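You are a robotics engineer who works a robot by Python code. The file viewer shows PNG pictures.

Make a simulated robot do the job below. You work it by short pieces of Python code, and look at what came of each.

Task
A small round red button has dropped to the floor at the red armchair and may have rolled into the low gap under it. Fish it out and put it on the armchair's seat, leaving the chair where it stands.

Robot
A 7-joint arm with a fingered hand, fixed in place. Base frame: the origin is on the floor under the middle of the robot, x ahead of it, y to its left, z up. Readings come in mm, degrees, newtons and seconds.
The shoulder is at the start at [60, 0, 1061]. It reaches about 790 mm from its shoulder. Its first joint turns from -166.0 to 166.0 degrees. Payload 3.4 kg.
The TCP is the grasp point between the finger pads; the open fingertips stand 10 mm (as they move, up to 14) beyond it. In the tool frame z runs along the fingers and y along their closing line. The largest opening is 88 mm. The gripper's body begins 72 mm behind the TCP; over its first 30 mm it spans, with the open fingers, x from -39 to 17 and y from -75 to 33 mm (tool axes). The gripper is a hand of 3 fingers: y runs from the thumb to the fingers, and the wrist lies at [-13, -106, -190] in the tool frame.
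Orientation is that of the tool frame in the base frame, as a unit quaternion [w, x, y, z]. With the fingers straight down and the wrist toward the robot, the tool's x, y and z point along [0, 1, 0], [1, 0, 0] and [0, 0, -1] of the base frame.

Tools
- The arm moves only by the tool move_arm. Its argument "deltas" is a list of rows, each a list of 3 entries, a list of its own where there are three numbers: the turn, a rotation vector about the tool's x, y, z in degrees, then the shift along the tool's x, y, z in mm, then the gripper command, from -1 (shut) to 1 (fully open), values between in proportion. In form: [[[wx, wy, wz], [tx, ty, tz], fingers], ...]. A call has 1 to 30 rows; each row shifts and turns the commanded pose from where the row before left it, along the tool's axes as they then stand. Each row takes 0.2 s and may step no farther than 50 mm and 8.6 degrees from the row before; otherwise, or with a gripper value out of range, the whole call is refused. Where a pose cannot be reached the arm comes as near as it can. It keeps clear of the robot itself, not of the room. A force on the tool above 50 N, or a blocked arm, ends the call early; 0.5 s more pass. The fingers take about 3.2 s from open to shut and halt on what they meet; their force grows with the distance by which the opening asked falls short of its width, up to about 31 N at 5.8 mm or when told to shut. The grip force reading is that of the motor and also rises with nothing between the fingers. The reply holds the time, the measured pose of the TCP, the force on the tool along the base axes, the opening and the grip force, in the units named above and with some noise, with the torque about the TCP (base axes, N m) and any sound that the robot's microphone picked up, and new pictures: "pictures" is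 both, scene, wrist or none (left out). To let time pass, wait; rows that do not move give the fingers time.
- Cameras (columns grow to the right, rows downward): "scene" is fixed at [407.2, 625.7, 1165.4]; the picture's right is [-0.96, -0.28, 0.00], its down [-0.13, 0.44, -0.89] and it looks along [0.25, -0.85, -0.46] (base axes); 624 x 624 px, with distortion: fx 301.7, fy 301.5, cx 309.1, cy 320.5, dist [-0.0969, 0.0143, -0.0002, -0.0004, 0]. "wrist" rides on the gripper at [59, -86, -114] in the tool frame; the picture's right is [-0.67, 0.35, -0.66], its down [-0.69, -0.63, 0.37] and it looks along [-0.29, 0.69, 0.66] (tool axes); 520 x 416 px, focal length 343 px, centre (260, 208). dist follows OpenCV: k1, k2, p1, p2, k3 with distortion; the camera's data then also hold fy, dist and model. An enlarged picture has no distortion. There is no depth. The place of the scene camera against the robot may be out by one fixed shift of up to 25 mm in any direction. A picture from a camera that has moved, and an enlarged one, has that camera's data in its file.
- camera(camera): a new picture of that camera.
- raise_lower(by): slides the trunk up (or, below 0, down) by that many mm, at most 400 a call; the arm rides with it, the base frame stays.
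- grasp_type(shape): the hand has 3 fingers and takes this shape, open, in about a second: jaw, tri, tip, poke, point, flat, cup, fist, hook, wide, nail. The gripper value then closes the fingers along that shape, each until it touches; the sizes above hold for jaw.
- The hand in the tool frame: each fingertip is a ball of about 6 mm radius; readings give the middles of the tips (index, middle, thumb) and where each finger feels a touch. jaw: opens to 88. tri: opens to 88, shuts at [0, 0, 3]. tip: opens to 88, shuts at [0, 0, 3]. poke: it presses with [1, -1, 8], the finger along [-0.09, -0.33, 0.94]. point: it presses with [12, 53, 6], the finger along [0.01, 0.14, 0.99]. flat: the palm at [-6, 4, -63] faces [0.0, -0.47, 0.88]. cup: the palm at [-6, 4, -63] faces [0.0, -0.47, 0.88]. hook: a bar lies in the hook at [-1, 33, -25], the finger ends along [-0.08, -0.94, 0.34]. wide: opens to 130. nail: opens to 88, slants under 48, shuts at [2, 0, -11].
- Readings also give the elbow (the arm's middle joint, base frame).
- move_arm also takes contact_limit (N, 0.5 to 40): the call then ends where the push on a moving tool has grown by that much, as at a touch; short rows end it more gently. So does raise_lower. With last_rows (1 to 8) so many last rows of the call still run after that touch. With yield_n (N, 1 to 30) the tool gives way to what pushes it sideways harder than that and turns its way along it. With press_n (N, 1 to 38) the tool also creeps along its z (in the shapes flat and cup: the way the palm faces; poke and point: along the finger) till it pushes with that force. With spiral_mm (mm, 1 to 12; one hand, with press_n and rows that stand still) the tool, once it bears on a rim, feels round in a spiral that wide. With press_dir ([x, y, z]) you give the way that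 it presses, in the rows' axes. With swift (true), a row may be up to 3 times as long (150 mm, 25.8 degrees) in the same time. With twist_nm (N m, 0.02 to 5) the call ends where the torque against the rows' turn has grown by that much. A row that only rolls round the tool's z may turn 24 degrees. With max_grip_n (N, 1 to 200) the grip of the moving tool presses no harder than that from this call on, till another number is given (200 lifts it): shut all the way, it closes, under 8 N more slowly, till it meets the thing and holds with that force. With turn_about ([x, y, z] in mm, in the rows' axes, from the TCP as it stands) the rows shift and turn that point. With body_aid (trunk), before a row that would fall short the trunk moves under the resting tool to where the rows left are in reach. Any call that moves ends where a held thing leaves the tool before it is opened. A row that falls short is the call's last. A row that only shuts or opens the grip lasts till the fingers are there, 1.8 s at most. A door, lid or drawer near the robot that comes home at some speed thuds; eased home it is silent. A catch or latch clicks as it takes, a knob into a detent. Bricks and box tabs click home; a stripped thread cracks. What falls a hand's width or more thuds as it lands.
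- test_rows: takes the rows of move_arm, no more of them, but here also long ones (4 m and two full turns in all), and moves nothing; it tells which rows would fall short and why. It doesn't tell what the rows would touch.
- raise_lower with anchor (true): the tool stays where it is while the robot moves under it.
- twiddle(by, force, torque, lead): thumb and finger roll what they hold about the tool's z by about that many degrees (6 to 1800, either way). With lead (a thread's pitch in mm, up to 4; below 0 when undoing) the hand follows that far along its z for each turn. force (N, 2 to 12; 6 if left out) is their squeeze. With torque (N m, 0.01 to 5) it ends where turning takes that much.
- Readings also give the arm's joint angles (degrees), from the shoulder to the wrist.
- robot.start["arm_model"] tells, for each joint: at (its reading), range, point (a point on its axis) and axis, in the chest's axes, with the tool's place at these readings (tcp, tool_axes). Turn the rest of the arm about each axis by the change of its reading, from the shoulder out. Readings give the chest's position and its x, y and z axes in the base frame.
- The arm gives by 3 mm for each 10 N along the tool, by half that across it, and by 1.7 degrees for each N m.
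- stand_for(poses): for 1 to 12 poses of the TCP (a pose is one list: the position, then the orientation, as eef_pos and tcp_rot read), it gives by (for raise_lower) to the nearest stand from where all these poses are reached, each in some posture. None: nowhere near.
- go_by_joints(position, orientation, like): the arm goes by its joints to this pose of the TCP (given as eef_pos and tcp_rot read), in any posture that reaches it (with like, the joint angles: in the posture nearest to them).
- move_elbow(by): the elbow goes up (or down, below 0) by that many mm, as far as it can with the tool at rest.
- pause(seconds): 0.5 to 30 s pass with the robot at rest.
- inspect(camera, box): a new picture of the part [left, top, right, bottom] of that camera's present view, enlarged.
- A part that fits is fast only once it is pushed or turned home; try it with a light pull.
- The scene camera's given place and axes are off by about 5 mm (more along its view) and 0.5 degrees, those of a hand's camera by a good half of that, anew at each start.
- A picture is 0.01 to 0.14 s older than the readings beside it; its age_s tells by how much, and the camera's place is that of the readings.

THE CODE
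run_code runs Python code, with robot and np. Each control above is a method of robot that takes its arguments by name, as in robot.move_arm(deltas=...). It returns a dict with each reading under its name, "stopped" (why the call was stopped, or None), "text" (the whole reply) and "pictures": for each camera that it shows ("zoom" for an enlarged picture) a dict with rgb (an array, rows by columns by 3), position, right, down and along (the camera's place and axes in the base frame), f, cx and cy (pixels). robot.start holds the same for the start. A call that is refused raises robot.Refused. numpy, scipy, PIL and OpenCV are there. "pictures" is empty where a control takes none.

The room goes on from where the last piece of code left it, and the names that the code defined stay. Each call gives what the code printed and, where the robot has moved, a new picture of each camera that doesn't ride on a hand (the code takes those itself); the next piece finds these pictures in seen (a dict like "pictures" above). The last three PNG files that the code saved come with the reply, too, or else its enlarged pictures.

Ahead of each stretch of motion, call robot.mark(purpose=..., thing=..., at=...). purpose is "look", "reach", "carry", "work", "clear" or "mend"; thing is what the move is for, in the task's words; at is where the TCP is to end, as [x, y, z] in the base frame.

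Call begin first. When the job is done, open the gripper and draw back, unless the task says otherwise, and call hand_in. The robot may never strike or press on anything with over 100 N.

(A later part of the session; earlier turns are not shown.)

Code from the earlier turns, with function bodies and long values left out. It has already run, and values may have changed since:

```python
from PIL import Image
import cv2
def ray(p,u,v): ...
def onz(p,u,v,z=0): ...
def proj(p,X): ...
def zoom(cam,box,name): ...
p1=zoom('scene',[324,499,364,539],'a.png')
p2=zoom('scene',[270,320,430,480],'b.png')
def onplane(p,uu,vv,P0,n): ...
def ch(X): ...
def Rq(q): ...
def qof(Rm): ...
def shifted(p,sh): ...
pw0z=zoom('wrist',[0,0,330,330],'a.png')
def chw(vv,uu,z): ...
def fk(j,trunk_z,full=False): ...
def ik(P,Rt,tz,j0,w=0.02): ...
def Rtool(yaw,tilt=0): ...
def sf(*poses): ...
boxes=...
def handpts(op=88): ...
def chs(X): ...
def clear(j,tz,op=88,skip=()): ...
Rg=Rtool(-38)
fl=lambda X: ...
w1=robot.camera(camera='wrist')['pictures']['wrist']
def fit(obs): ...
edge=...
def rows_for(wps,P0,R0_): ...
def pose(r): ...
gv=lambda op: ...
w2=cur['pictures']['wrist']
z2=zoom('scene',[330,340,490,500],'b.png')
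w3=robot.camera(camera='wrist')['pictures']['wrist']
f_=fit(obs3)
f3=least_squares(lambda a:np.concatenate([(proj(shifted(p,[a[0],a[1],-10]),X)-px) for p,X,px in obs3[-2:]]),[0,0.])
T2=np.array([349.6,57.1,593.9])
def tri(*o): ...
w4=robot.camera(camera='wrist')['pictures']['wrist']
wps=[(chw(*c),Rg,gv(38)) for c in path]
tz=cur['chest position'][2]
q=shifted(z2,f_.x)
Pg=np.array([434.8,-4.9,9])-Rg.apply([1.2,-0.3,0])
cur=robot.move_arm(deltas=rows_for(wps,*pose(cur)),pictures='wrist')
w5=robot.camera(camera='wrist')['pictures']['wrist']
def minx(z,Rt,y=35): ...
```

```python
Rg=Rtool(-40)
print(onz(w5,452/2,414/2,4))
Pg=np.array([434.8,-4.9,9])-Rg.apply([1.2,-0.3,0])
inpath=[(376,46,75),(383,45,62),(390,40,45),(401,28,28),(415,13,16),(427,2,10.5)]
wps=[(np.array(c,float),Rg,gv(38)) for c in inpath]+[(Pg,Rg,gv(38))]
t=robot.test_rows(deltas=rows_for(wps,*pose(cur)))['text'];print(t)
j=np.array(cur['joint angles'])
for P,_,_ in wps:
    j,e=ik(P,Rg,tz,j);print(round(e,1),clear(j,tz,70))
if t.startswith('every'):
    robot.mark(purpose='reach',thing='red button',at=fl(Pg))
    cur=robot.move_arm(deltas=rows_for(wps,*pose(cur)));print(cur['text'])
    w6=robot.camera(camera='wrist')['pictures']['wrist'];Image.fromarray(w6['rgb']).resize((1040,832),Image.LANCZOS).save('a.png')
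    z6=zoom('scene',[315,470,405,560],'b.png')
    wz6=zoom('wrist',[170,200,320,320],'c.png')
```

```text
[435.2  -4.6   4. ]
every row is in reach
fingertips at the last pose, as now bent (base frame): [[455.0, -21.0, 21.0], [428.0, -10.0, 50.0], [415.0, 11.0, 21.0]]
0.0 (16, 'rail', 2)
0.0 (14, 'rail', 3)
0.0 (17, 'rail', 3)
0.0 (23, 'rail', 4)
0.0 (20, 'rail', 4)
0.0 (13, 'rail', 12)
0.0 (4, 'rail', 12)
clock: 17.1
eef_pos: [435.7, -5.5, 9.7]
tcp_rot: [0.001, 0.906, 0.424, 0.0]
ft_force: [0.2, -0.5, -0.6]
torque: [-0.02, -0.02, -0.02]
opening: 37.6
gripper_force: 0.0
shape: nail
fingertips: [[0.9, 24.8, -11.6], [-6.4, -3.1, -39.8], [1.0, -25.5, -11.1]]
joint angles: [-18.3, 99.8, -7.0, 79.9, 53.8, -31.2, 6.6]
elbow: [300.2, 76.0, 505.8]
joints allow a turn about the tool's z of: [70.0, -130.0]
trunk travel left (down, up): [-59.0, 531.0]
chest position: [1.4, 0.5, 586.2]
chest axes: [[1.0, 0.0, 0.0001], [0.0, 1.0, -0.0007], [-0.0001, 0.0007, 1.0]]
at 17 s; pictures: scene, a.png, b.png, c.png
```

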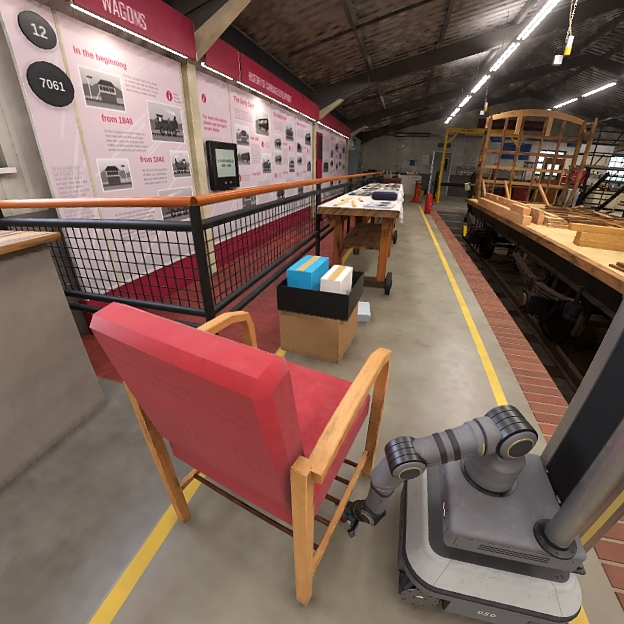

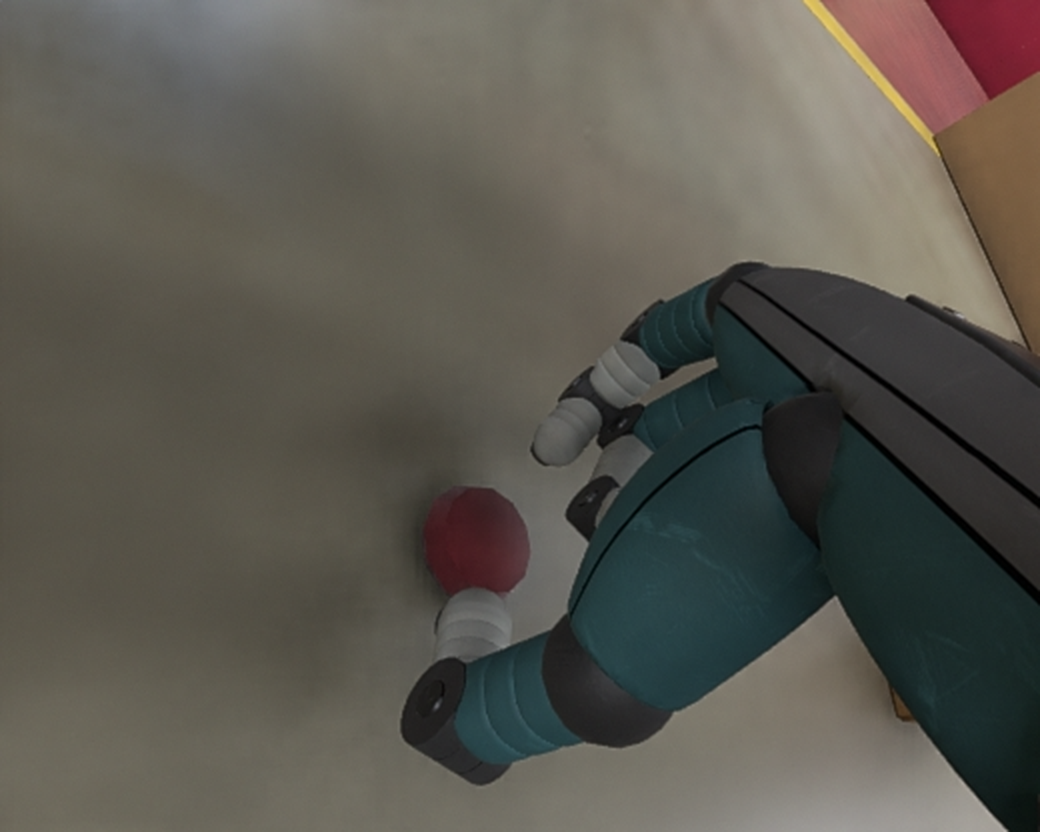

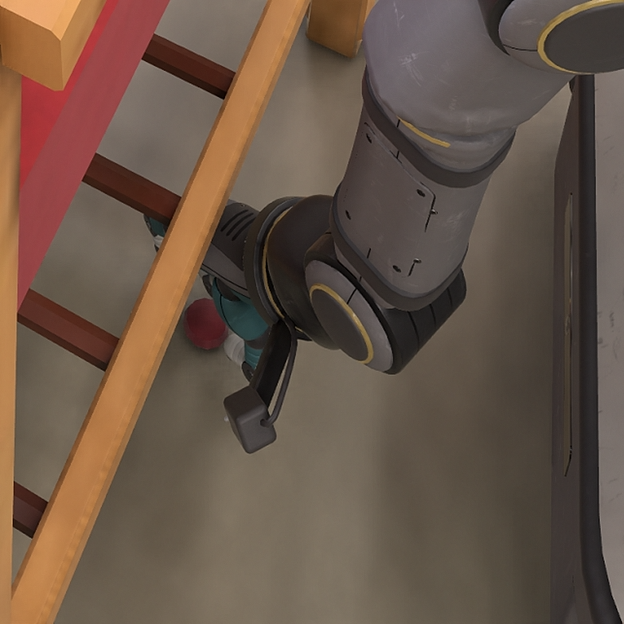

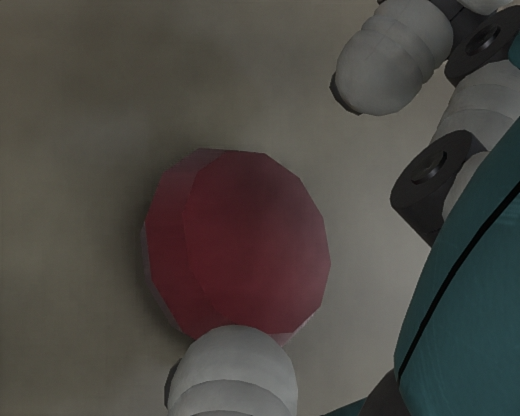

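```python
T6,R6=pose(cur)
tips=[T6+R6.apply(t) for t in cur['fingertips']]
print([proj(wz6,t) for t in tips],wz6['f'])
for z in (2,4,6,8):
    print(z,'outline',R6.inv().apply(onz(wz6,236,249,z)-T6),'top',R6.inv().apply(onz(wz6,257,242,z)-T6))
print(tri((w6,(476.5/2,543/2)),(w5,(452/2,414/2)),(w4,(412.5/2,418.5/2)),(w3,(330.5/2,472/2))))
print(tri((w6,(476.5/2+3,543/2-1.5)),(w5,(452/2+3,414/2-1.5)),(w4,(412.5/2+3,418.5/2-1.5)),(w3,(330.5/2+3,472/2-1.5))))
im=cv2.resize(np.clip(wz6['rgb']*1.8,0,255).astype(np.uint8),None,fx=2,fy=2,interpolation=cv2.INTER_CUBIC)
for t in (tips[0],tips[2]):
    c=proj(wz6,t)*2;rad=6*wz6['f']/((t-wz6['position'])@wz6['along'])*2;cv2.circle(im,(int(c[0]),int(c[1])),int(rad),(0,255,0),1)
m=(tips[0]+tips[2])/2
for z,rr in ((2,13.5),(7,11.5)):
    pts=np.array([proj(wz6,[m[0]+rr*np.cos(a),m[1]+rr*np.sin(a),z])*2 for a in np.linspace(0,6.28,40)]).astype(np.int32);cv2.polylines(im,[pts],True,(255,255,0),1)
Image.fromarray(im).save('a.png')
```

```text
[array([375.2,  72.9]), array([522.1, 200.6]), array([225.3, 381.6])] 1187.7
2 outline [-1.9  1.7  7.7] top [-4.2  4.9  7.7]
4 outline [-0.9  0.2  5.7] top [-3.2  3.4  5.7]
6 outline [ 0.  -1.2  3.7] top [-2.2  1.9  3.7]
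8 outline [ 1.  -2.6  1.7] top [-1.2  0.4  1.7]
(array([434.6,  -4.5,   5. ]), [array([-1.9,  1.2]), array([0.7, 0.2]), array([ 0.3, -0.4]), array([ 0.2, -0.4])])
(array([436.1,  -7.2,   5.3]), [array([-0.2, -0.5]), array([0.6, 0.3]), array([-0.1, -0. ]), array([-0.3, -0. ])])
at 17 s; pictures: a.png
```

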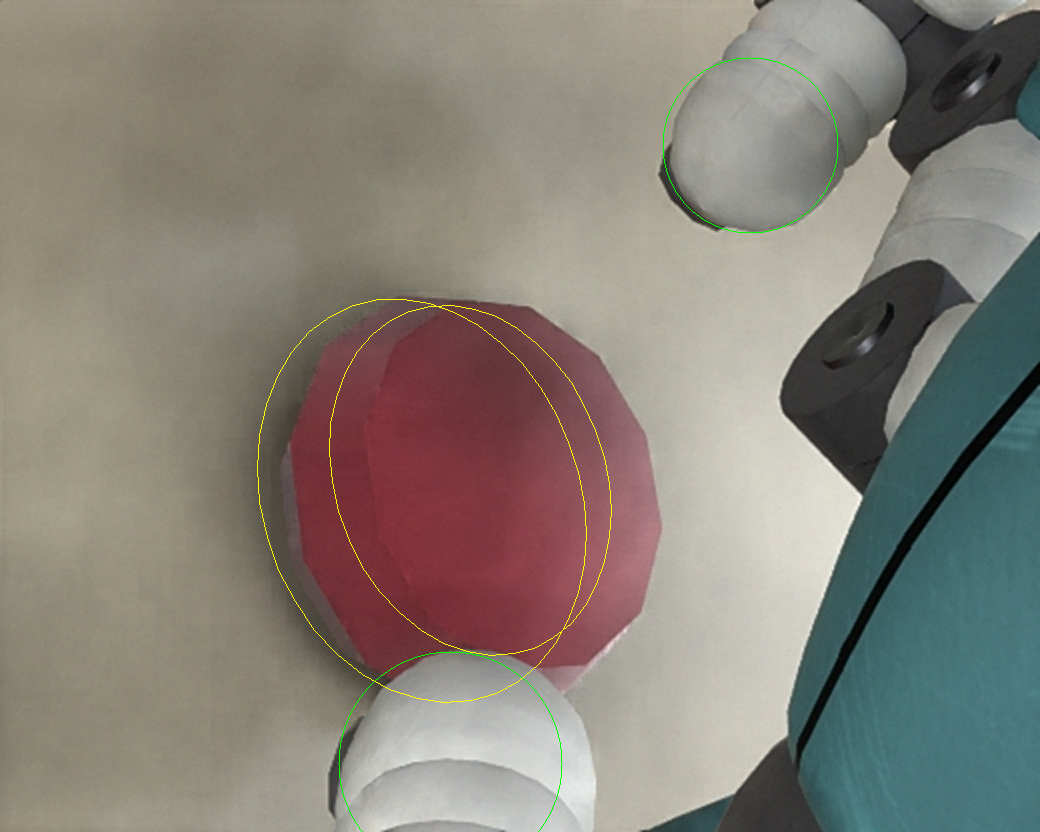

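```python
g=gv(38)
robot.mark(purpose='reach',thing='red button',at=fl(T6+R6.apply([-1.2,-0.3,14])))
cur=robot.move_arm(deltas=[[[0,0,0],[-1.0,-0.3,6],g],[[0,0,0],[-0.2,0,4],g]]);print(cur['eef_pos'],cur['ft_force'],cur['stopped'])
Z=[0,0,0]
cur=robot.move_arm(deltas=[[Z,Z,g]]*3,press_n=3);print(cur['text'])
if cur['eef_pos'][2]<-2 and cur['ft_force'][2]>1.5:
    robot.mark(purpose='work',thing='red button',at=fl(cur['eef_pos']))
    cur=robot.move_arm(deltas=[[Z,Z,-1]]*2,press_n=3,max_grip_n=5);print(cur['text'])
wz7=zoom('wrist',[180,195,330,315],'a.png')
z7=zoom('scene',[320,490,380,550],'b.png')
```

```text
[433.3, -6.8, 0.7] [-0.7, 0.6, -0.2] None
clock: 18.9
eef_pos: [432.7, -7.0, -1.8]
tcp_rot: [0.001, 0.906, 0.424, 0.0]
ft_force: [0.0, -0.3, -0.3]
mean force: [-0.19, -0.16, 0.07]
torque: [-0.03, 0.05, 0.02]
opening: 37.6
gripper_force: 0.0
shape: nail
fingertips: [[0.9, 24.8, -11.6], [-6.4, -3.1, -39.8], [1.0, -25.5, -11.1]]
joint angles: [-18.2, 102.6, -7.0, 76.8, 54.8, -31.0, 5.9]
elbow: [295.7, 72.8, 495.8]
joints allow a turn about the tool's z of: [60.0, -120.0]
trunk travel left (down, up): [-59.0, 531.0]
chest position: [1.4, 0.5, 586.1]
chest axes: [[1.0, 0.0, 0.0001], [0.0, 1.0, -0.0007], [-0.0001, 0.0007, 1.0]]
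at 19 s; pictures: scene, a.png, b.png
```

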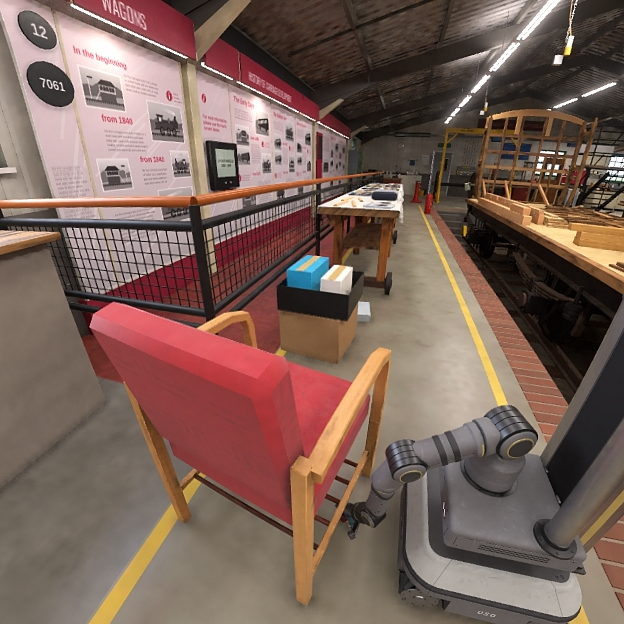

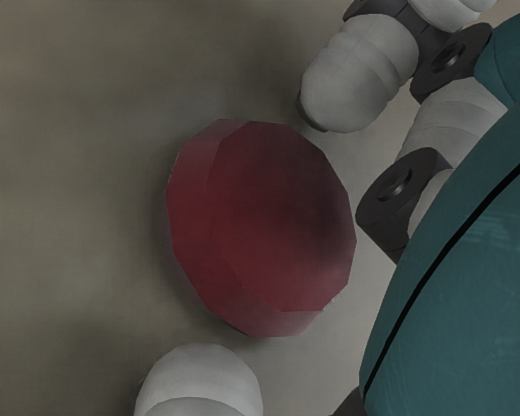

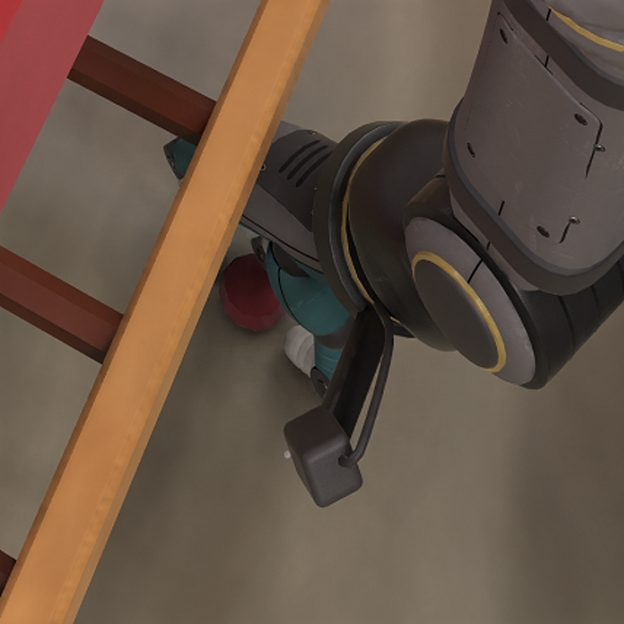

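```python
T7,R7=pose(cur)
b=R7.inv().apply(onz(wz7,261,228,5)-T7);print(b)
d=np.clip((b[:2]+[0.4,-0.2])-[1.2,-0.35],-2,2);print(d)
robot.mark(purpose='reach',thing='red button',at=fl(T7+R7.apply([d[0],d[1],3])))
cur=robot.move_arm(deltas=[[Z,[float(d[0]),float(d[1]),0.5],g]]+[[Z,Z,g]]*6,press_n=3);print(cur['text'])
if cur['ft_force'][2]>1.3:
    robot.mark(purpose='work',thing='red button',at=fl(cur['eef_pos']))
    cur=robot.move_arm(deltas=[[Z,Z,-1]]*2,press_n=3,max_grip_n=5);print(cur['text'])
wz8=zoom('wrist',[180,195,330,315],'a.png')
z8=zoom('scene',[320,490,380,550],'b.png')
```

```text
[ 1.3  1.4 -6.8]
[0.5 1.5]
clock: 20.4
eef_pos: [435.5, -6.8, -4.3]
tcp_rot: [0.002, 0.906, 0.424, 0.003]
ft_force: [-1.5, 0.1, 3.0]
mean force: [-0.56, 0.36, 2.52]
torque: [-0.03, -0.09, 0.02]
opening: 39.3
gripper_force: 0.1
shape: nail
fingertips: [[1.4, 23.6, -10.5], [-6.4, -3.1, -39.8], [1.4, -25.8, -12.2]]
touch: [[4.2, 21.8, -4.8], -, -]
joint angles: [-18.2, 103.3, -7.1, 75.4, 55.5, -30.8, 5.1]
elbow: [294.5, 72.8, 490.4]
joints allow a turn about the tool's z of: [60.0, -120.0]
trunk travel left (down, up): [-59.0, 531.0]
chest position: [1.3, 0.5, 586.2]
chest axes: [[1.0, 0.0, 0.0003], [0.0, 1.0, -0.0007], [-0.0003, 0.0007, 1.0]]
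clock: 22.4
eef_pos: [435.3, -6.9, -4.7]
tcp_rot: [0.001, 0.906, 0.424, 0.002]
ft_force: [0.6, -0.6, 2.1]
mean force: [0.54, -0.85, 1.84]
torque: [0.0, -0.02, 0.02]
opening: 21.9
gripper_force: 4.5
shape: nail
fingertips: [[2.1, 15.8, -10.7], [-7.4, -2.6, -46.1], [1.9, -17.9, -11.8]]
touch: [[2.3, 12.9, -7.9], -, [-0.4, -12.8, -10.4]]
joint angles: [-18.2, 103.4, -7.1, 75.3, 55.5, -30.6, 5.1]
elbow: [296.5, 72.2, 493.9]
joints allow a turn about the tool's z of: [60.0, -120.0]
trunk travel left (down, up): [-59.0, 531.0]
chest position: [1.3, 0.5, 586.2]
chest axes: [[1.0, 0.0, 0.0003], [0.0, 1.0, -0.0007], [-0.0003, 0.0007, 1.0]]
at 22 s; pictures: scene, a.png, b.png
```

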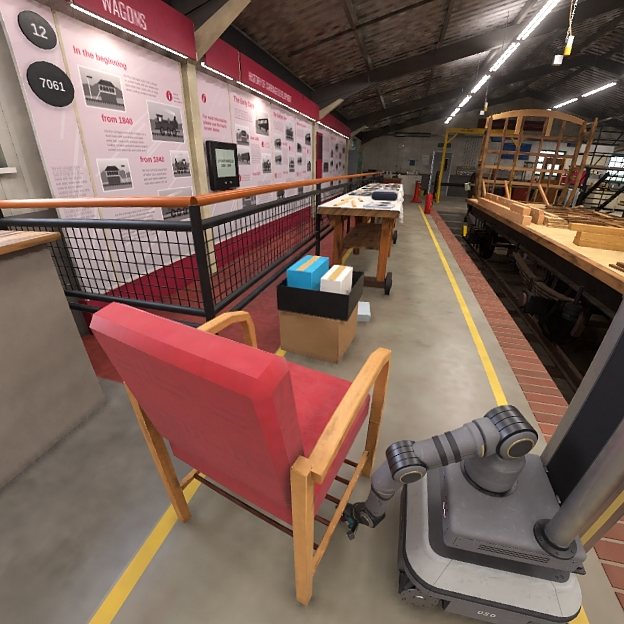

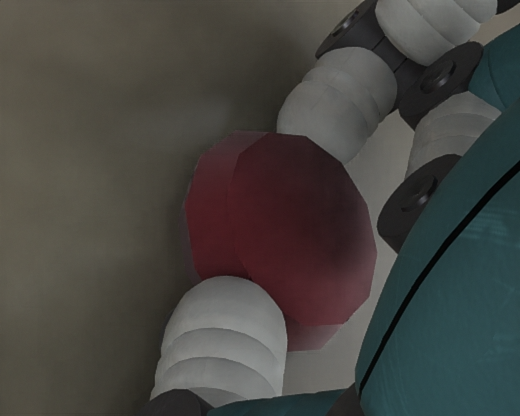

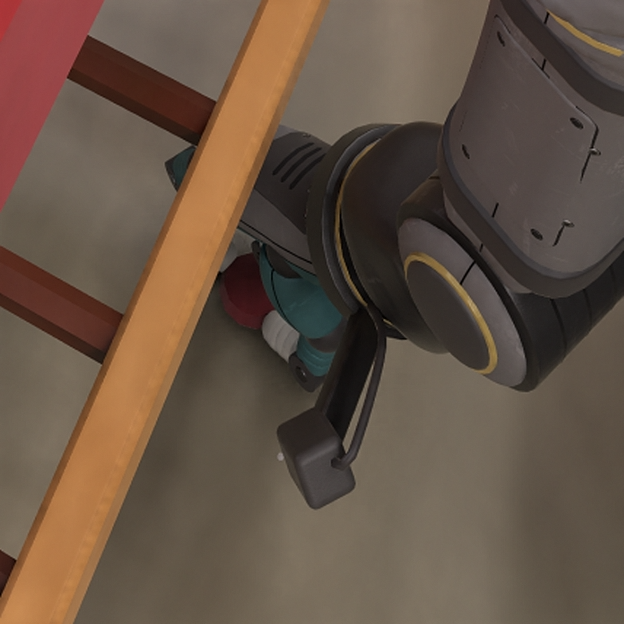

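```python
T8,R8=pose(cur)
out=[(435.3,-6.9,2),(433,-4,8),(426,3,11),(415,14,16),(403,28,24)]
wps=[(np.array(c,float),Rg,-1) for c in out]
robot.mark(purpose='carry',thing='red button',at=fl(out[-1]))
cur=robot.move_arm(deltas=rows_for(wps,T8,R8));print(cur['text'])
wz9=zoom('wrist',[180,195,330,315],'a.png')
z9=zoom('scene',[330,490,390,550],'b.png')
```

```text
clock: 23.9
eef_pos: [402.4, 28.7, 24.7]
tcp_rot: [0.001, 0.906, 0.424, -0.002]
ft_force: [0.1, 0.1, 0.0]
torque: [0.02, 0.03, 0.01]
opening: 21.1
gripper_force: 3.4
shape: nail
fingertips: [[2.0, 16.1, -10.3], [-7.4, -2.8, -44.6], [2.1, -17.9, -10.8]]
touch: [[-0.1, 13.1, -8.8], -, [-0.3, -13.0, -8.8]]
joint angles: [-23.0, 95.7, -3.2, 88.4, 56.5, -36.3, 8.1]
elbow: [296.0, 99.1, 523.3]
joints allow a turn about the tool's z of: [100.0, -170.0]
trunk travel left (down, up): [-59.0, 531.0]
chest position: [1.4, 0.6, 586.1]
chest axes: [[1.0, -0.0001, 0.0002], [0.0001, 1.0, -0.0008], [-0.0002, 0.0008, 1.0]]
at 24 s; pictures: scene, a.png, b.png
```

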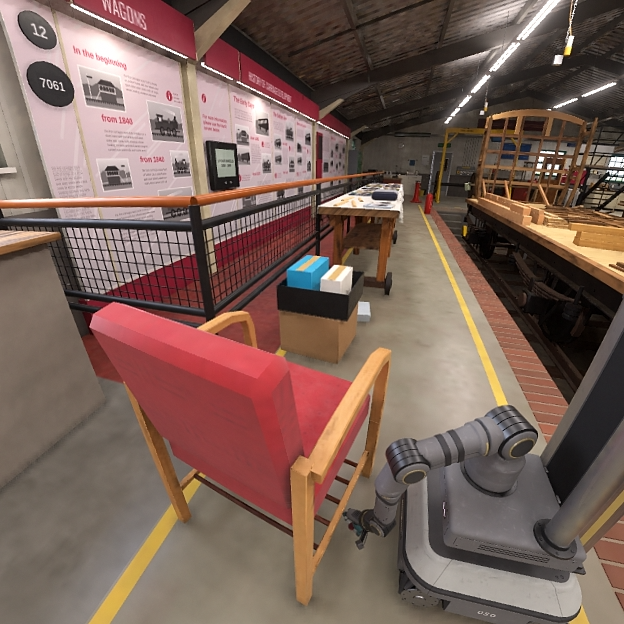

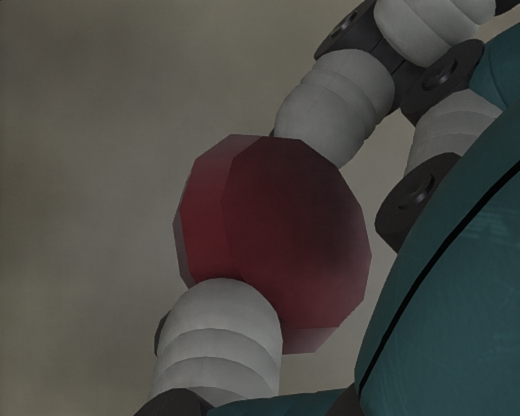

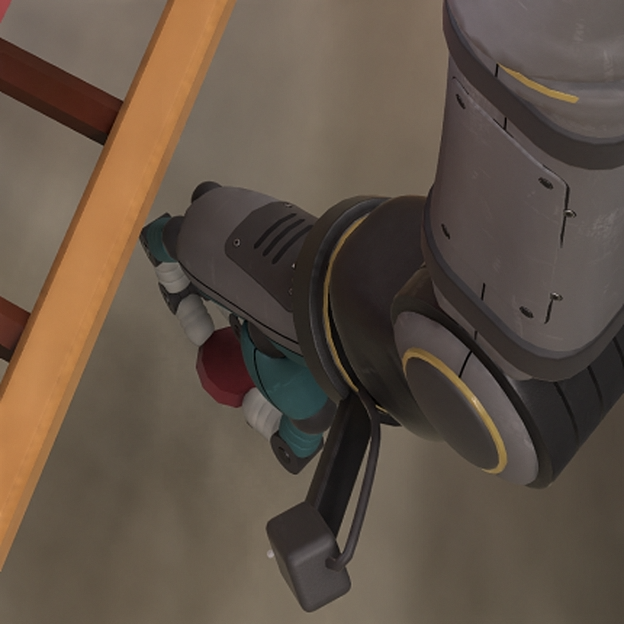

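```python
from scipy.interpolate import PchipInterpolator
def sim(wps,j,tz,op=60,verbose=True):
    for P,Rt,_ in wps:
        j,e=ik(P,Rt,tz,j)
        if verbose: print(ch(P),j,round(e,1),clear(j,tz,op))
    return j
up=[(392,40,42),(384,48,62),(375,56,82),(368,64,106),(362,72,138),(358,80,175),(356,87,215),(356,92,255),(356,96,295),(356,98,332),(356,100,365),(356,100,388),(356,100,398)]
wup=[(np.array(c,float),Rtool(-40-5*(i+1)/len(up)),-1) for i,c in enumerate(up)]
print(robot.test_rows(deltas=rows_for(wup,*pose(cur)))['text'])
ju=sim(wup,np.array(cur['joint angles']),586)
print([clear(ju,t,60) for t in np.linspace(586,910,9)])
def over(c0,end,yaw1,tilt1,n=22,yaw0=-45):
    K=np.array([list(c0),[-70,c0[1]-8,730],[-10,45,735],[70,5,720],[140,-45,650],[end[0]-20,end[1]+12,560],end])
    d=np.r_[0,np.cumsum(np.linalg.norm(np.diff(K,axis=0),axis=1))];f=PchipInterpolator(d/d[-1],K)
    ts=np.linspace(0,1,n+1)[1:];ss=0.4*ts+0.6*(3*ts**2-2*ts**3)
    return [(chw(*f(x)),Rtool(yaw0+(yaw1-yaw0)*min(1,x*1.6),tilt1*x),-1) for x in ss]
je=sim(over(ch([356,100,720]),[210,-85,470],-60,-6),ju,908)
print(ch(fk(je,908)[2][3]),ch(fk(je,908)[2][5]))
```

```text
every row is in reach
fingertips at the last pose, as now bent (base frame): [[370.0, 89.0, 407.0], [350.0, 96.0, 442.0], [346.0, 113.0, 408.0]]
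[-53.1  25.6  42. ] [-24.4  91.7  -1.7  94.   57.1 -38.3   9.6] 0.0 (18, 'rail', 3)
[-62.5  31.8  62. ] [-25.4  87.3  -0.7  99.5  58.  -39.6  10.3] 0.0 (14, 'rail', 3)
[-73.   37.7  82. ] [-26.4  82.9   0.5 104.8  59.3 -40.9  10.7] 0.0 (20, 'rail', 2)
[-81.5  44.1 106. ] [-27.4  77.7   1.6 110.2  61.3 -41.7  10.3] 0.0 (25, 'rail', 1)
[-89.   50.7 138. ] [-28.2  70.7   2.7 116.5  64.4 -42.1   8.9] 0.0 (32, 'rail', 1)
[-94.6  57.7 175. ] [-28.9  62.4   4.  122.6  68.9 -42.    5.5] 0.0 (43, 'rail', 0)
[-98.   64.2 215. ] [-29.   53.1   5.5 128.1  75.1 -41.6  -0.1] 0.0 (60, 'rail', 0)
[-99.   69.1 255. ] [-28.3  43.7   7.4 132.4  82.6 -41.3  -7.8] 0.0 (67, 'seat', 3)
[-99.8  73.  295. ] [-26.9  34.2   9.8 135.7  91.4 -41.6 -17.3] 0.0 (60, 'seat', 1)
[-100.3   74.9  332. ] [-25.1  25.4  12.3 137.8 100.4 -42.4 -27.1] 0.0 (58, 'seat', 1)
[-100.7   76.9  365. ] [-23.6  17.8  14.5 138.7 109.  -43.8 -36.5] 0.0 (59, 'seat', 1)
[-100.7   76.9  388. ] [-22.7  12.7  15.6 138.9 114.9 -45.1 -43.1] 0.0 (59, 'seat', 1)
[-100.7   76.9  398. ] [-22.3  10.6  16.  138.8 117.5 -46.  -45.9] 0.0 (59, 'seat', 1)
[(59, 'seat', 1), (59, 'seat', 1), (52, 'arm', 3), (26, 'arm', 3), (19, 'arm', 2), (16, 'arm', 1), (16, 'arm', 1), (21, 'arm', 0), (33, 'arm', 0)]
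[-90.6  74.6 724.1] [-21.2  10.6  15.2 137.5 118.1 -45.8 -48.2] 0.0 (28, 'arm', 0)
[-77.5  71.1 728.5] [-19.7  10.9  14.2 135.6 118.7 -45.5 -51. ] 0.0 (27, 'arm', 0)
[-61.5  66.1 731.2] [-18.   11.9  13.  133.3 119.  -45.  -53.7] 0.0 (28, 'arm', 0)
[-42.8  59.1 733.3] [-16.   13.2  11.6 130.6 119.3 -44.3 -56.7] 0.0 (30, 'arm', 0)
[-22.1  50.3 734.7] [-13.9  15.1  10.2 127.4 119.7 -43.5 -59.8] 0.0 (31, 'arm', 0)
[  0.2  40.4 734.7] [-11.6  17.5   8.9 123.7 120.2 -42.8 -63. ] 0.0 (33, 'arm', 0)
[ 24.4  29.2 731.8] [ -9.2  20.7   7.6 119.3 120.8 -42.  -66. ] 0.0 (36, 'back', 10)
[ 49.   16.8 726.4] [ -6.9  24.5   6.6 114.5 121.4 -41.2 -68.9] 0.0 (32, 'arm', 6)
[ 71.8   3.9 719.4] [ -4.6  28.5   5.8 109.6 122.2 -40.6 -71.5] 0.0 (37, 'arm', 6)
[ 92.2  -9.9 706.7] [ -2.6  33.    5.  104.9 122.6 -39.7 -73.1] 0.0 (47, 'arm', 6)
[111.2 -24.2 687.5] [ -0.8  38.3   4.1 100.  122.6 -38.6 -73.9] 0.0 (63, 'arm', 6)
[128.7 -37.4 665.4] [  0.7  44.1   3.3  94.6 122.6 -37.6 -74.5] 0.0 (80, 'arm', 20)
[144.6 -47.8 643.7] [  2.1  49.8   3.1  88.8 123.2 -37.3 -75.3] 0.0 (77, 'arm', 20)
[159.9 -56.6 621.2] [  3.6  55.6   3.1  82.7 123.4 -36.7 -76.9] 0.0 (79, 'arm', 21)
[173.6 -64.  597.8] [  4.9  61.5   3.4  76.3 123.7 -36.4 -78.8] 0.0 (84, 'arm', 37)
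[184.6 -70.  574.6] [  6.1  67.4   3.8  69.9 124.1 -36.3 -80.6] 0.0 (77, 'seat', 0)
[192.4 -74.4 552.5] [  6.9  72.8   4.2  63.8 124.5 -36.4 -82.3] 0.0 (54, 'seat', 0)
[198.4 -77.9 531.7] [  7.6  78.1   4.8  57.6 124.9 -36.8 -84.1] 0.0 (33, 'seat', 0)
[203.2 -80.8 512.5] [  8.2  83.4   5.6  51.2 125.4 -37.4 -86.2] 0.0 (14, 'seat', 0)
[206.6 -82.8 495.4] [  8.6  88.5   6.5  44.6 126.1 -38.3 -88.4] 0.0 (-3, 'seat', 0)
[208.7 -84.2 481.1] [  8.9  93.3   7.5  38.1 126.8 -39.4 -90.9] 0.0 (-13, 'seat', 0)
[210. -85. 470.] [  8.9  97.7   8.6  31.8 127.5 -40.6 -93.4] 0.0 (-13, 'seat', 0)
[-116.6  -63.6  839.6] [143.5 -29.9 669.8]
at 24 s; pictures: scene
```

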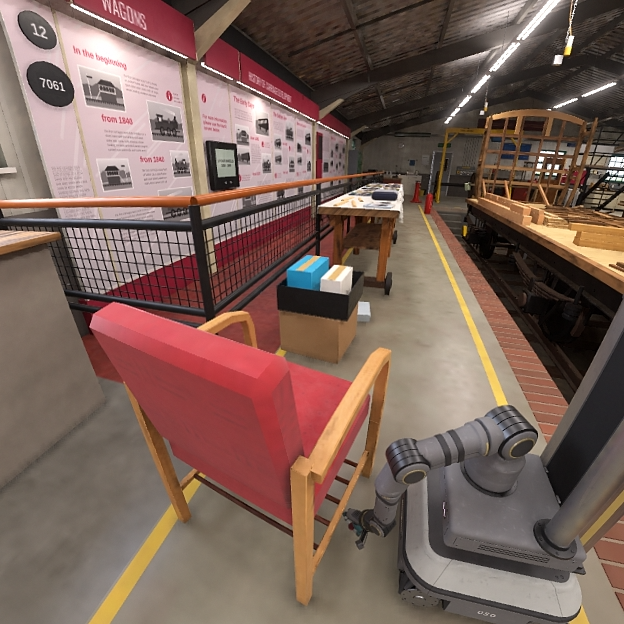

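```python
def armclear(j,tz):
    _,_,pts=fk(j,tz);k=np.linspace(0,1,30)[:,None];X=chs(pts[4]*(1-k)+pts[5]*k);rad=np.interp(k[:,0],[0,.3,1],[52,43,39])
    a,b=boxes['arm'];return round((np.linalg.norm(np.maximum(0,np.maximum(np.array(a)-X,X-np.array(b))),axis=1)-rad).min())
for tz_ in (880,908):
  for end in ([210,-85,465],[195,-85,465],[210,-85,450]):
    for tl in (0,-6):
        jj,e=ik(chw(*end),Rtool(-60,tl),tz_,je);print(tz_,end,tl,jj,round(e,1),armclear(jj,tz_))
up=[(392,40,42),(383,49,62),(374,57,82),(366,65,106),(359,73,138),(355,81,175),(352,88,215),(351,93,255),(351,97,297),(351,100,337),(351,102,373),(351,102,400),(351,102,412)]
wup=[(np.array(c,float),Rtool(-40-6*((i+1)/len(up))**0.7),-1) for i,c in enumerate(up)]
t=robot.test_rows(deltas=rows_for(wup,*pose(cur)))['text'];print(t)
assert t.startswith('every')
robot.mark(purpose='carry',thing='red button',at=[351,102,722])
cur=robot.move_arm(deltas=rows_for(wup,*pose(cur)));print(cur['text'])
c=min(clear(np.array(cur['joint angles']),t,60) for t in np.linspace(586,900,30));print(c)
if cur['stopped'] is None and np.linalg.norm(np.array(cur['eef_pos'])-up[-1])<5 and cur['opening']>17 and c[0]>14:
    cur=robot.raise_lower(by=310);print(cur['text'])
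w10=robot.camera(camera='wrist')['pictures']['wrist'];Image.fromarray(w10['rgb']).resize((1040,832),Image.LANCZOS).save('a.png')
z10=zoom('scene',[360,350,450,440],'b.png')
```

```text
880 [210, -85, 465] 0 [  4.4  88.8   0.4  46.5 122.4 -36.4 -79. ] 0.0 17
880 [210, -85, 465] -6 [  9.2  90.4   7.5  41.2 126.8 -39.3 -90.8] 0.0 26
880 [195, -85, 465] 0 [  2.5  84.7  -2.8  55.1 121.1 -33.1 -73.4] 0.0 14
880 [195, -85, 465] -6 [  8.3  85.5   4.6  51.1 125.2 -35.4 -85. ] 0.0 25
880 [210, -85, 450] 0 [  4.6  92.8   0.9  41.7 122.6 -37.  -80. ] 0.0 5
880 [210, -85, 450] -6 [  9.1  94.9   8.1  35.6 127.2 -40.  -92.2] 0.0 12
908 [210, -85, 465] 0 [  4.9  96.9   1.6  36.4 122.9 -37.9 -81.4] 0.0 13
908 [210, -85, 465] -6 [  8.8  99.8   9.1  28.8 127.8 -41.2 -94.5] 0.0 20
908 [195, -85, 465] 0 [  3.   91.6  -2.1  47.3 121.3 -33.8 -74.3] 0.0 12
908 [195, -85, 465] -6 [  8.3  92.6   5.3  42.9 125.5 -36.1 -86.4] 0.0 24
908 [210, -85, 450] 0 [  5.2 103.    3.2  27.7 123.7 -39.6 -84.6] 0.0 -3
908 [210, -85, 450] -6 [   7.9  109.1   11.7   14.1  129.6  -44.4 -100.3] 1.2 -5
every row is in reach
fingertips at the last pose, as now bent (base frame): [[365.0, 90.0, 421.0], [345.0, 98.0, 456.0], [341.0, 115.0, 422.0]]
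clock: 27.8
eef_pos: [354.6, 100.3, 412.5]
tcp_rot: [-0.002, 0.927, 0.374, 0.001]
ft_force: [0.2, -0.2, -0.5]
torque: [-0.03, 0.02, 0.02]
opening: 19.8
gripper_force: 2.8
shape: nail
fingertips: [[2.0, 16.1, -10.3], [-7.4, -2.8, -44.6], [2.1, -17.9, -10.8]]
touch: [[0.6, 11.4, -9.1], -, [0.3, -13.5, -8.5]]
joint angles: [-22.3, 7.5, 16.1, 138.6, 121.6, -47.2, -49.5]
elbow: [118.3, 33.1, 838.9]
joints allow a turn about the tool's z of: [260.0, -20.0]
trunk travel left (down, up): [-59.0, 531.0]
chest position: [1.2, 0.6, 586.2]
chest axes: [[1.0, 0.0, 0.0005], [0.0, 1.0, -0.0008], [-0.0005, 0.0008, 1.0]]
(17, 'arm', 1)
clock: 31.9
eef_pos: [353.4, 100.8, 718.3]
tcp_rot: [-0.002, 0.927, 0.374, 0.001]
ft_force: [-0.8, 0.0, -0.4]
torque: [0.02, 0.02, -0.01]
opening: 19.8
gripper_force: 2.7
shape: nail
fingertips: [[2.0, 16.1, -10.3], [-7.4, -2.8, -44.6], [2.1, -17.9, -10.8]]
touch: [[0.4, 12.2, -8.5], -, [-0.1, -14.2, -9.5]]
joint angles: [-22.4, 7.8, 16.1, 138.8, 121.2, -47.1, -49.0]
elbow: [119.4, 34.0, 1147.7]
trunk travel left (down, up): [-369.0, 221.0]
chest position: [0.0, 1.2, 895.5]
chest axes: [[1.0, 0.0, 0.0005], [0.0, 1.0, -0.0008], [-0.0005, 0.0008, 1.0]]
at 32 s; pictures: scene, a.png, b.png
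```

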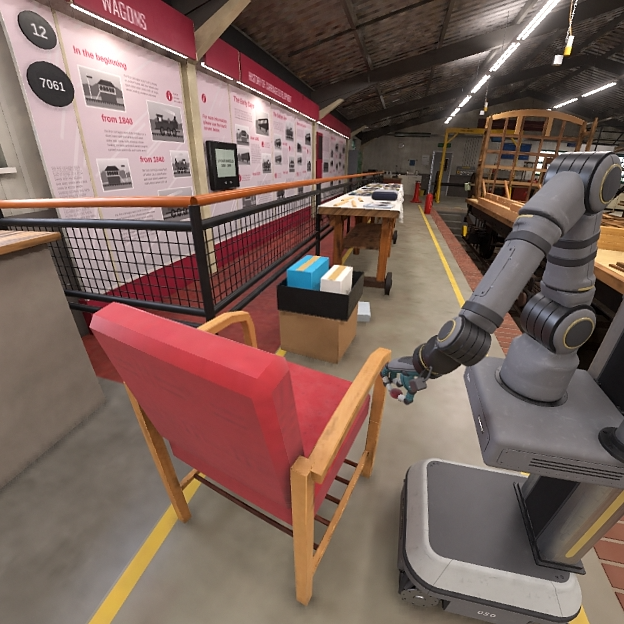

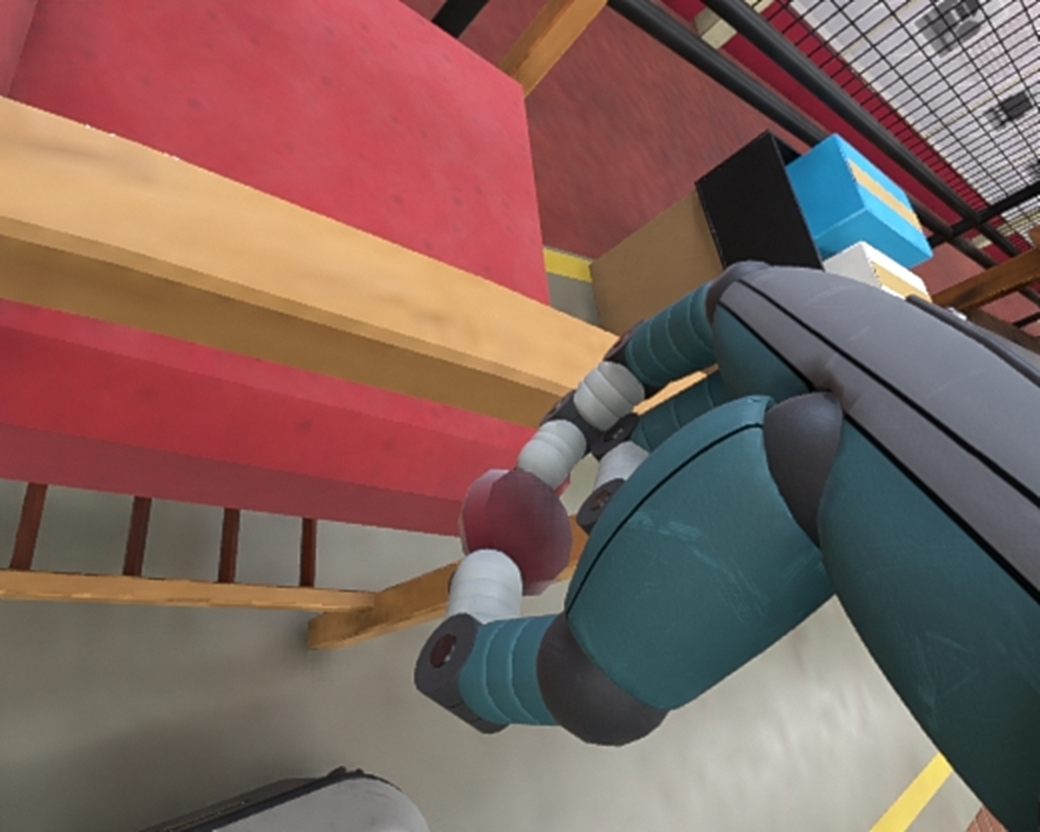

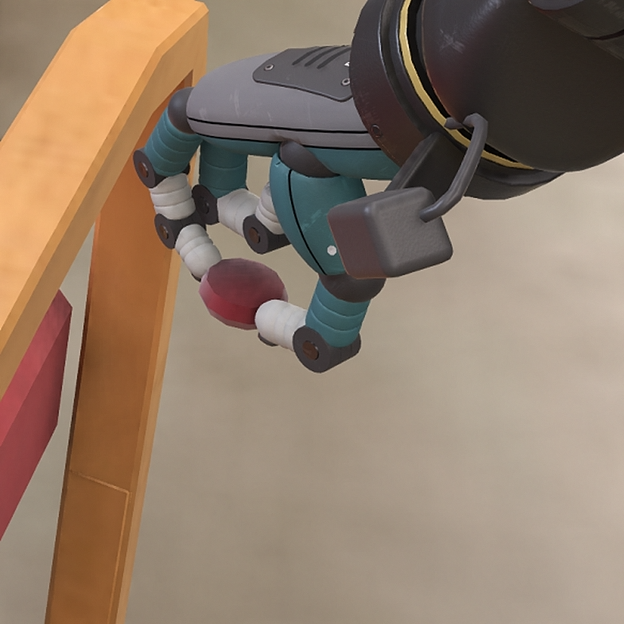

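```python
X,e=tri((pw0z,(221,238)),(w1,(532/2,150/2)),(w10,(522/2,86/2)));print('far front corner',ch(X),e)
shf=f_.x;q=shifted(p2,shf)
print('seat front (scene+w0)',edge(q,(65,152),(313,233),pw0z,[(442,476),(240,592),(20,730)]))
print('seat front (w10+w0)',edge(w10,(522/2,86/2),(551/2,305/2),pw0z,[(442,476),(240,592),(20,730)]))
print('seat top near edge',edge(w2,(0,54),(280,199),w10,[(0,328),(250,385),(480,440)]))
print('armrest inner top',edge(q,(150,522),(380,132),w10,[(0,96),(300,207),(600,328)]))
for z in (440,455,470): print(z,[ch(onz(pw0z,*px,z)) for px in [(98,73),(221,238)]])
tz=cur['chest position'][2]
wov=over(ch(cur['eef_pos']),[200,-85,492],-60,-8,n=20,yaw0=-46)
print(robot.test_rows(deltas=rows_for(wov,*pose(cur)))['text'])
je=sim(wov,np.array(cur['joint angles']),tz)
for z in (492,475,465,455):
    jj,e=ik(chw(200,-85,z),Rtool(-60,-8),tz,je);print(z,jj,e,armclear(jj,tz))
```

```text
far front corner [ 489.1 -215.   475.5] [array([ 0.4, -1. ]), array([-0.3,  0.4]), array([0.3, 0.7])]
seat front (scene+w0) [array([ 485.6, -216.4,  476.8]), array([ 232.2, -205.5,  485.5]), array([  52.1, -204.2,  486.3])]
seat front (w10+w0) [array([ 488. , -216.2,  473.8]), array([ 232.3, -205.5,  485.4]), array([  51.8, -204.3,  487.9])]
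seat top near edge [array([ 48.6, 165.9, 481.1]), array([ 57.6,  45. , 468.1]), array([  65.7, -139.1,  454.7])]
armrest inner top [array([  4.4, 181.6, 675.6]), array([  3.8, 110. , 681.3]), array([  6. , -19.6, 682.5])]
440 [array([522.6, 214.5, 440. ]), array([ 515.4, -213.9,  440. ])]
455 [array([510.3, 205.2, 455. ]), array([ 503.2, -214.9,  455. ])]
470 [array([498. , 195.9, 470. ]), array([ 491.1, -215.9,  470. ])]
every row is in reach
fingertips at the last pose, as now bent (base frame): [[627.0, -136.0, 503.0], [612.0, -129.0, 540.0], [610.0, -107.0, 509.0]]
[-92.7  75.  723. ] [-21.4   8.3  15.4 137.2 121.6 -47.3 -50.9] 0.0 (29, 'arm', 0)
[-78.4  71.5 728.2] [-19.9   8.7  14.2 135.1 122.3 -47.  -54. ] 0.0 (27, 'arm', 0)
[-61.   66.3 731.2] [-18.    9.9  12.9 132.5 122.6 -46.5 -57. ] 0.0 (28, 'arm', 0)
[-40.6  58.4 733.5] [-15.9  11.5  11.3 129.5 123.  -45.7 -60.2] 0.0 (30, 'arm', 0)
[-17.9  48.5 734.9] [-13.5  13.6   9.8 126.  123.5 -44.8 -63.8] 0.0 (31, 'arm', 0)
[  6.5  37.6 734.2] [-11.   16.5   8.4 121.8 124.1 -44.  -67.2] 0.0 (34, 'arm', 0)
[ 32.7  25.1 730.2] [ -8.4  20.3   7.1 116.9 124.8 -43.1 -70.5] 0.0 (36, 'arm', 6)
[ 58.5  11.6 723.7] [ -5.8  24.5   6.1 111.6 125.7 -42.3 -73.6] 0.0 (33, 'arm', 6)
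[ 81.5  -2.3 714.6] [ -3.4  28.9   5.4 106.5 126.6 -41.6 -76.2] 0.0 (42, 'arm', 6)
[102.9 -17.2 697.6] [ -1.2  34.2   4.6 101.4 127.  -40.5 -77.7] 0.0 (56, 'arm', 6)
[122.2 -31.8 675.3] [  0.6  40.1   3.8  96.  127.1 -39.3 -78.6] 0.0 (75, 'arm', 6)
[138.6 -44.  652.1] [  2.2  46.    3.3  90.5 127.5 -38.5 -79.4] 0.0 (80, 'arm', 20)
[152.2 -53.7 628.6] [  3.7  51.4   3.2  85.6 127.4 -37.2 -80.7] 0.0 (78, 'arm', 21)
[163.6 -61.8 603.6] [  5.   57.    3.1  80.4 127.4 -36.2 -81.8] 0.0 (79, 'arm', 37)
[173.2 -68.5 579. ] [  6.1  62.6   3.2  74.9 127.5 -35.6 -83. ] 0.0 (80, 'seat', 0)
[181.3 -73.8 556.4] [  7.1  67.9   3.6  69.4 127.8 -35.4 -84.5] 0.0 (57, 'seat', 0)
[187.9 -78.  536. ] [  7.9  72.8   4.1  63.8 128.2 -35.5 -86.1] 0.0 (37, 'seat', 0)
[193.2 -81.2 518.1] [  8.7  77.5   4.8  58.4 128.6 -36.  -87.8] 0.0 (18, 'seat', 0)
[197.2 -83.5 503.3] [  9.2  81.5   5.5  53.4 129.  -36.6 -89.5] 0.0 (3, 'seat', 0)
[200. -85. 492.] [  9.6  84.8   6.1  49.2 129.4 -37.2 -91. ] 0.0 (-8, 'seat', 0)
492 [  9.6  84.8   6.1  49.2 129.4 -37.2 -91. ] 2.5955064446990144e-06 49
475 [  9.5  89.    6.3  44.7 129.6 -37.4 -91.6] 0.0031230820184830806 36
465 [  9.4  91.7   6.6  41.5 129.7 -37.8 -92.3] 0.0059425584628269275 28
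455 [  9.3  94.6   6.9  37.7 130.  -38.3 -93.2] 0.010205072597764292 19
at 32 s; pictures: scene
```

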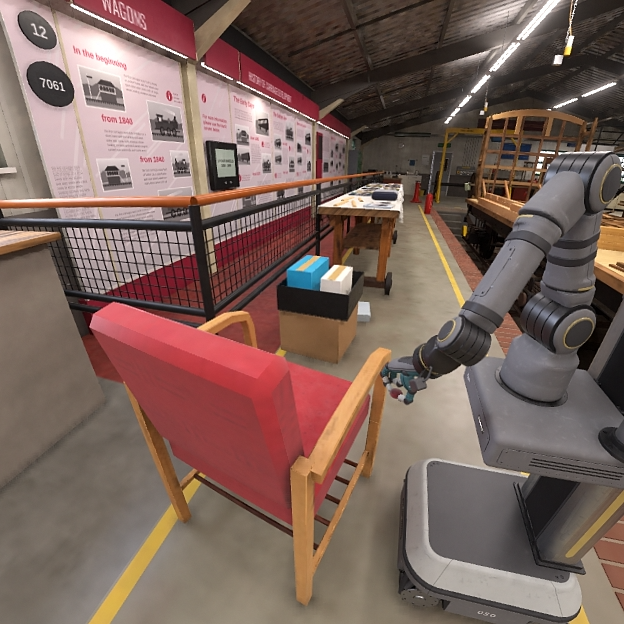

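```python
wov=over(ch(cur['eef_pos']),[208,-75,502],-60,-2,n=20,yaw0=-46)
t=robot.test_rows(deltas=rows_for(wov,*pose(cur)))['text'];assert t.startswith('every')
robot.mark(purpose='carry',thing='red button',at=fl(chw(208,-75,481)))
cur=robot.move_arm(deltas=rows_for(wov,*pose(cur)));print(cur['text'])
w11=robot.camera(camera='wrist')['pictures']['wrist'];Image.fromarray(w11['rgb']).resize((1040,832),Image.LANCZOS).save('a.png')
z11=zoom('scene',[260,290,400,430],'b.png')
T,Rc=pose(cur)
for z in (500,480,470,460):
    jj,e=ik(np.r_[T[:2],z],Rc,tz,np.array(cur['joint angles']));print(z,jj,e,armclear(jj,tz))
```

```text
clock: 36.8
eef_pos: [627.5, -113.4, 505.0]
tcp_rot: [-0.014, 0.966, 0.257, -0.002]
ft_force: [-0.2, 0.0, 1.0]
torque: [0.01, 0.01, 0.03]
opening: 20.1
gripper_force: 2.8
shape: nail
fingertips: [[2.0, 16.1, -10.3], [-7.4, -2.8, -44.6], [2.1, -17.9, -10.8]]
touch: [[1.3, 11.5, -7.8], -, [0.2, -13.5, -8.8]]
joint angles: [5.4, 83.4, 3.3, 51.5, 122.1, -37.8, -80.3]
elbow: [323.6, -22.8, 891.9]
joints allow a turn about the tool's z of: [20.0, -50.0]
trunk travel left (down, up): [-369.0, 221.0]
chest position: [0.1, -0.1, 896.4]
chest axes: [[1.0, 0.0, -0.0002], [0.0, 1.0, -0.0004], [0.0002, 0.0004, 1.0]]
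500 [  5.3  84.3   3.2  50.5 122.  -37.7 -80.1] 0.0004229933555989786 45
480 [  5.3  89.2   3.4  45.2 122.2 -37.9 -80.7] 0.004018928991938545 30
470 [  5.3  91.9   3.7  42.  122.4 -38.3 -81.4] 0.0068950807888657675 22
460 [  5.3  94.8   4.1  38.2 122.7 -38.7 -82.4] 0.011225680849897097 13
at 37 s; pictures: scene, a.png, b.png
```

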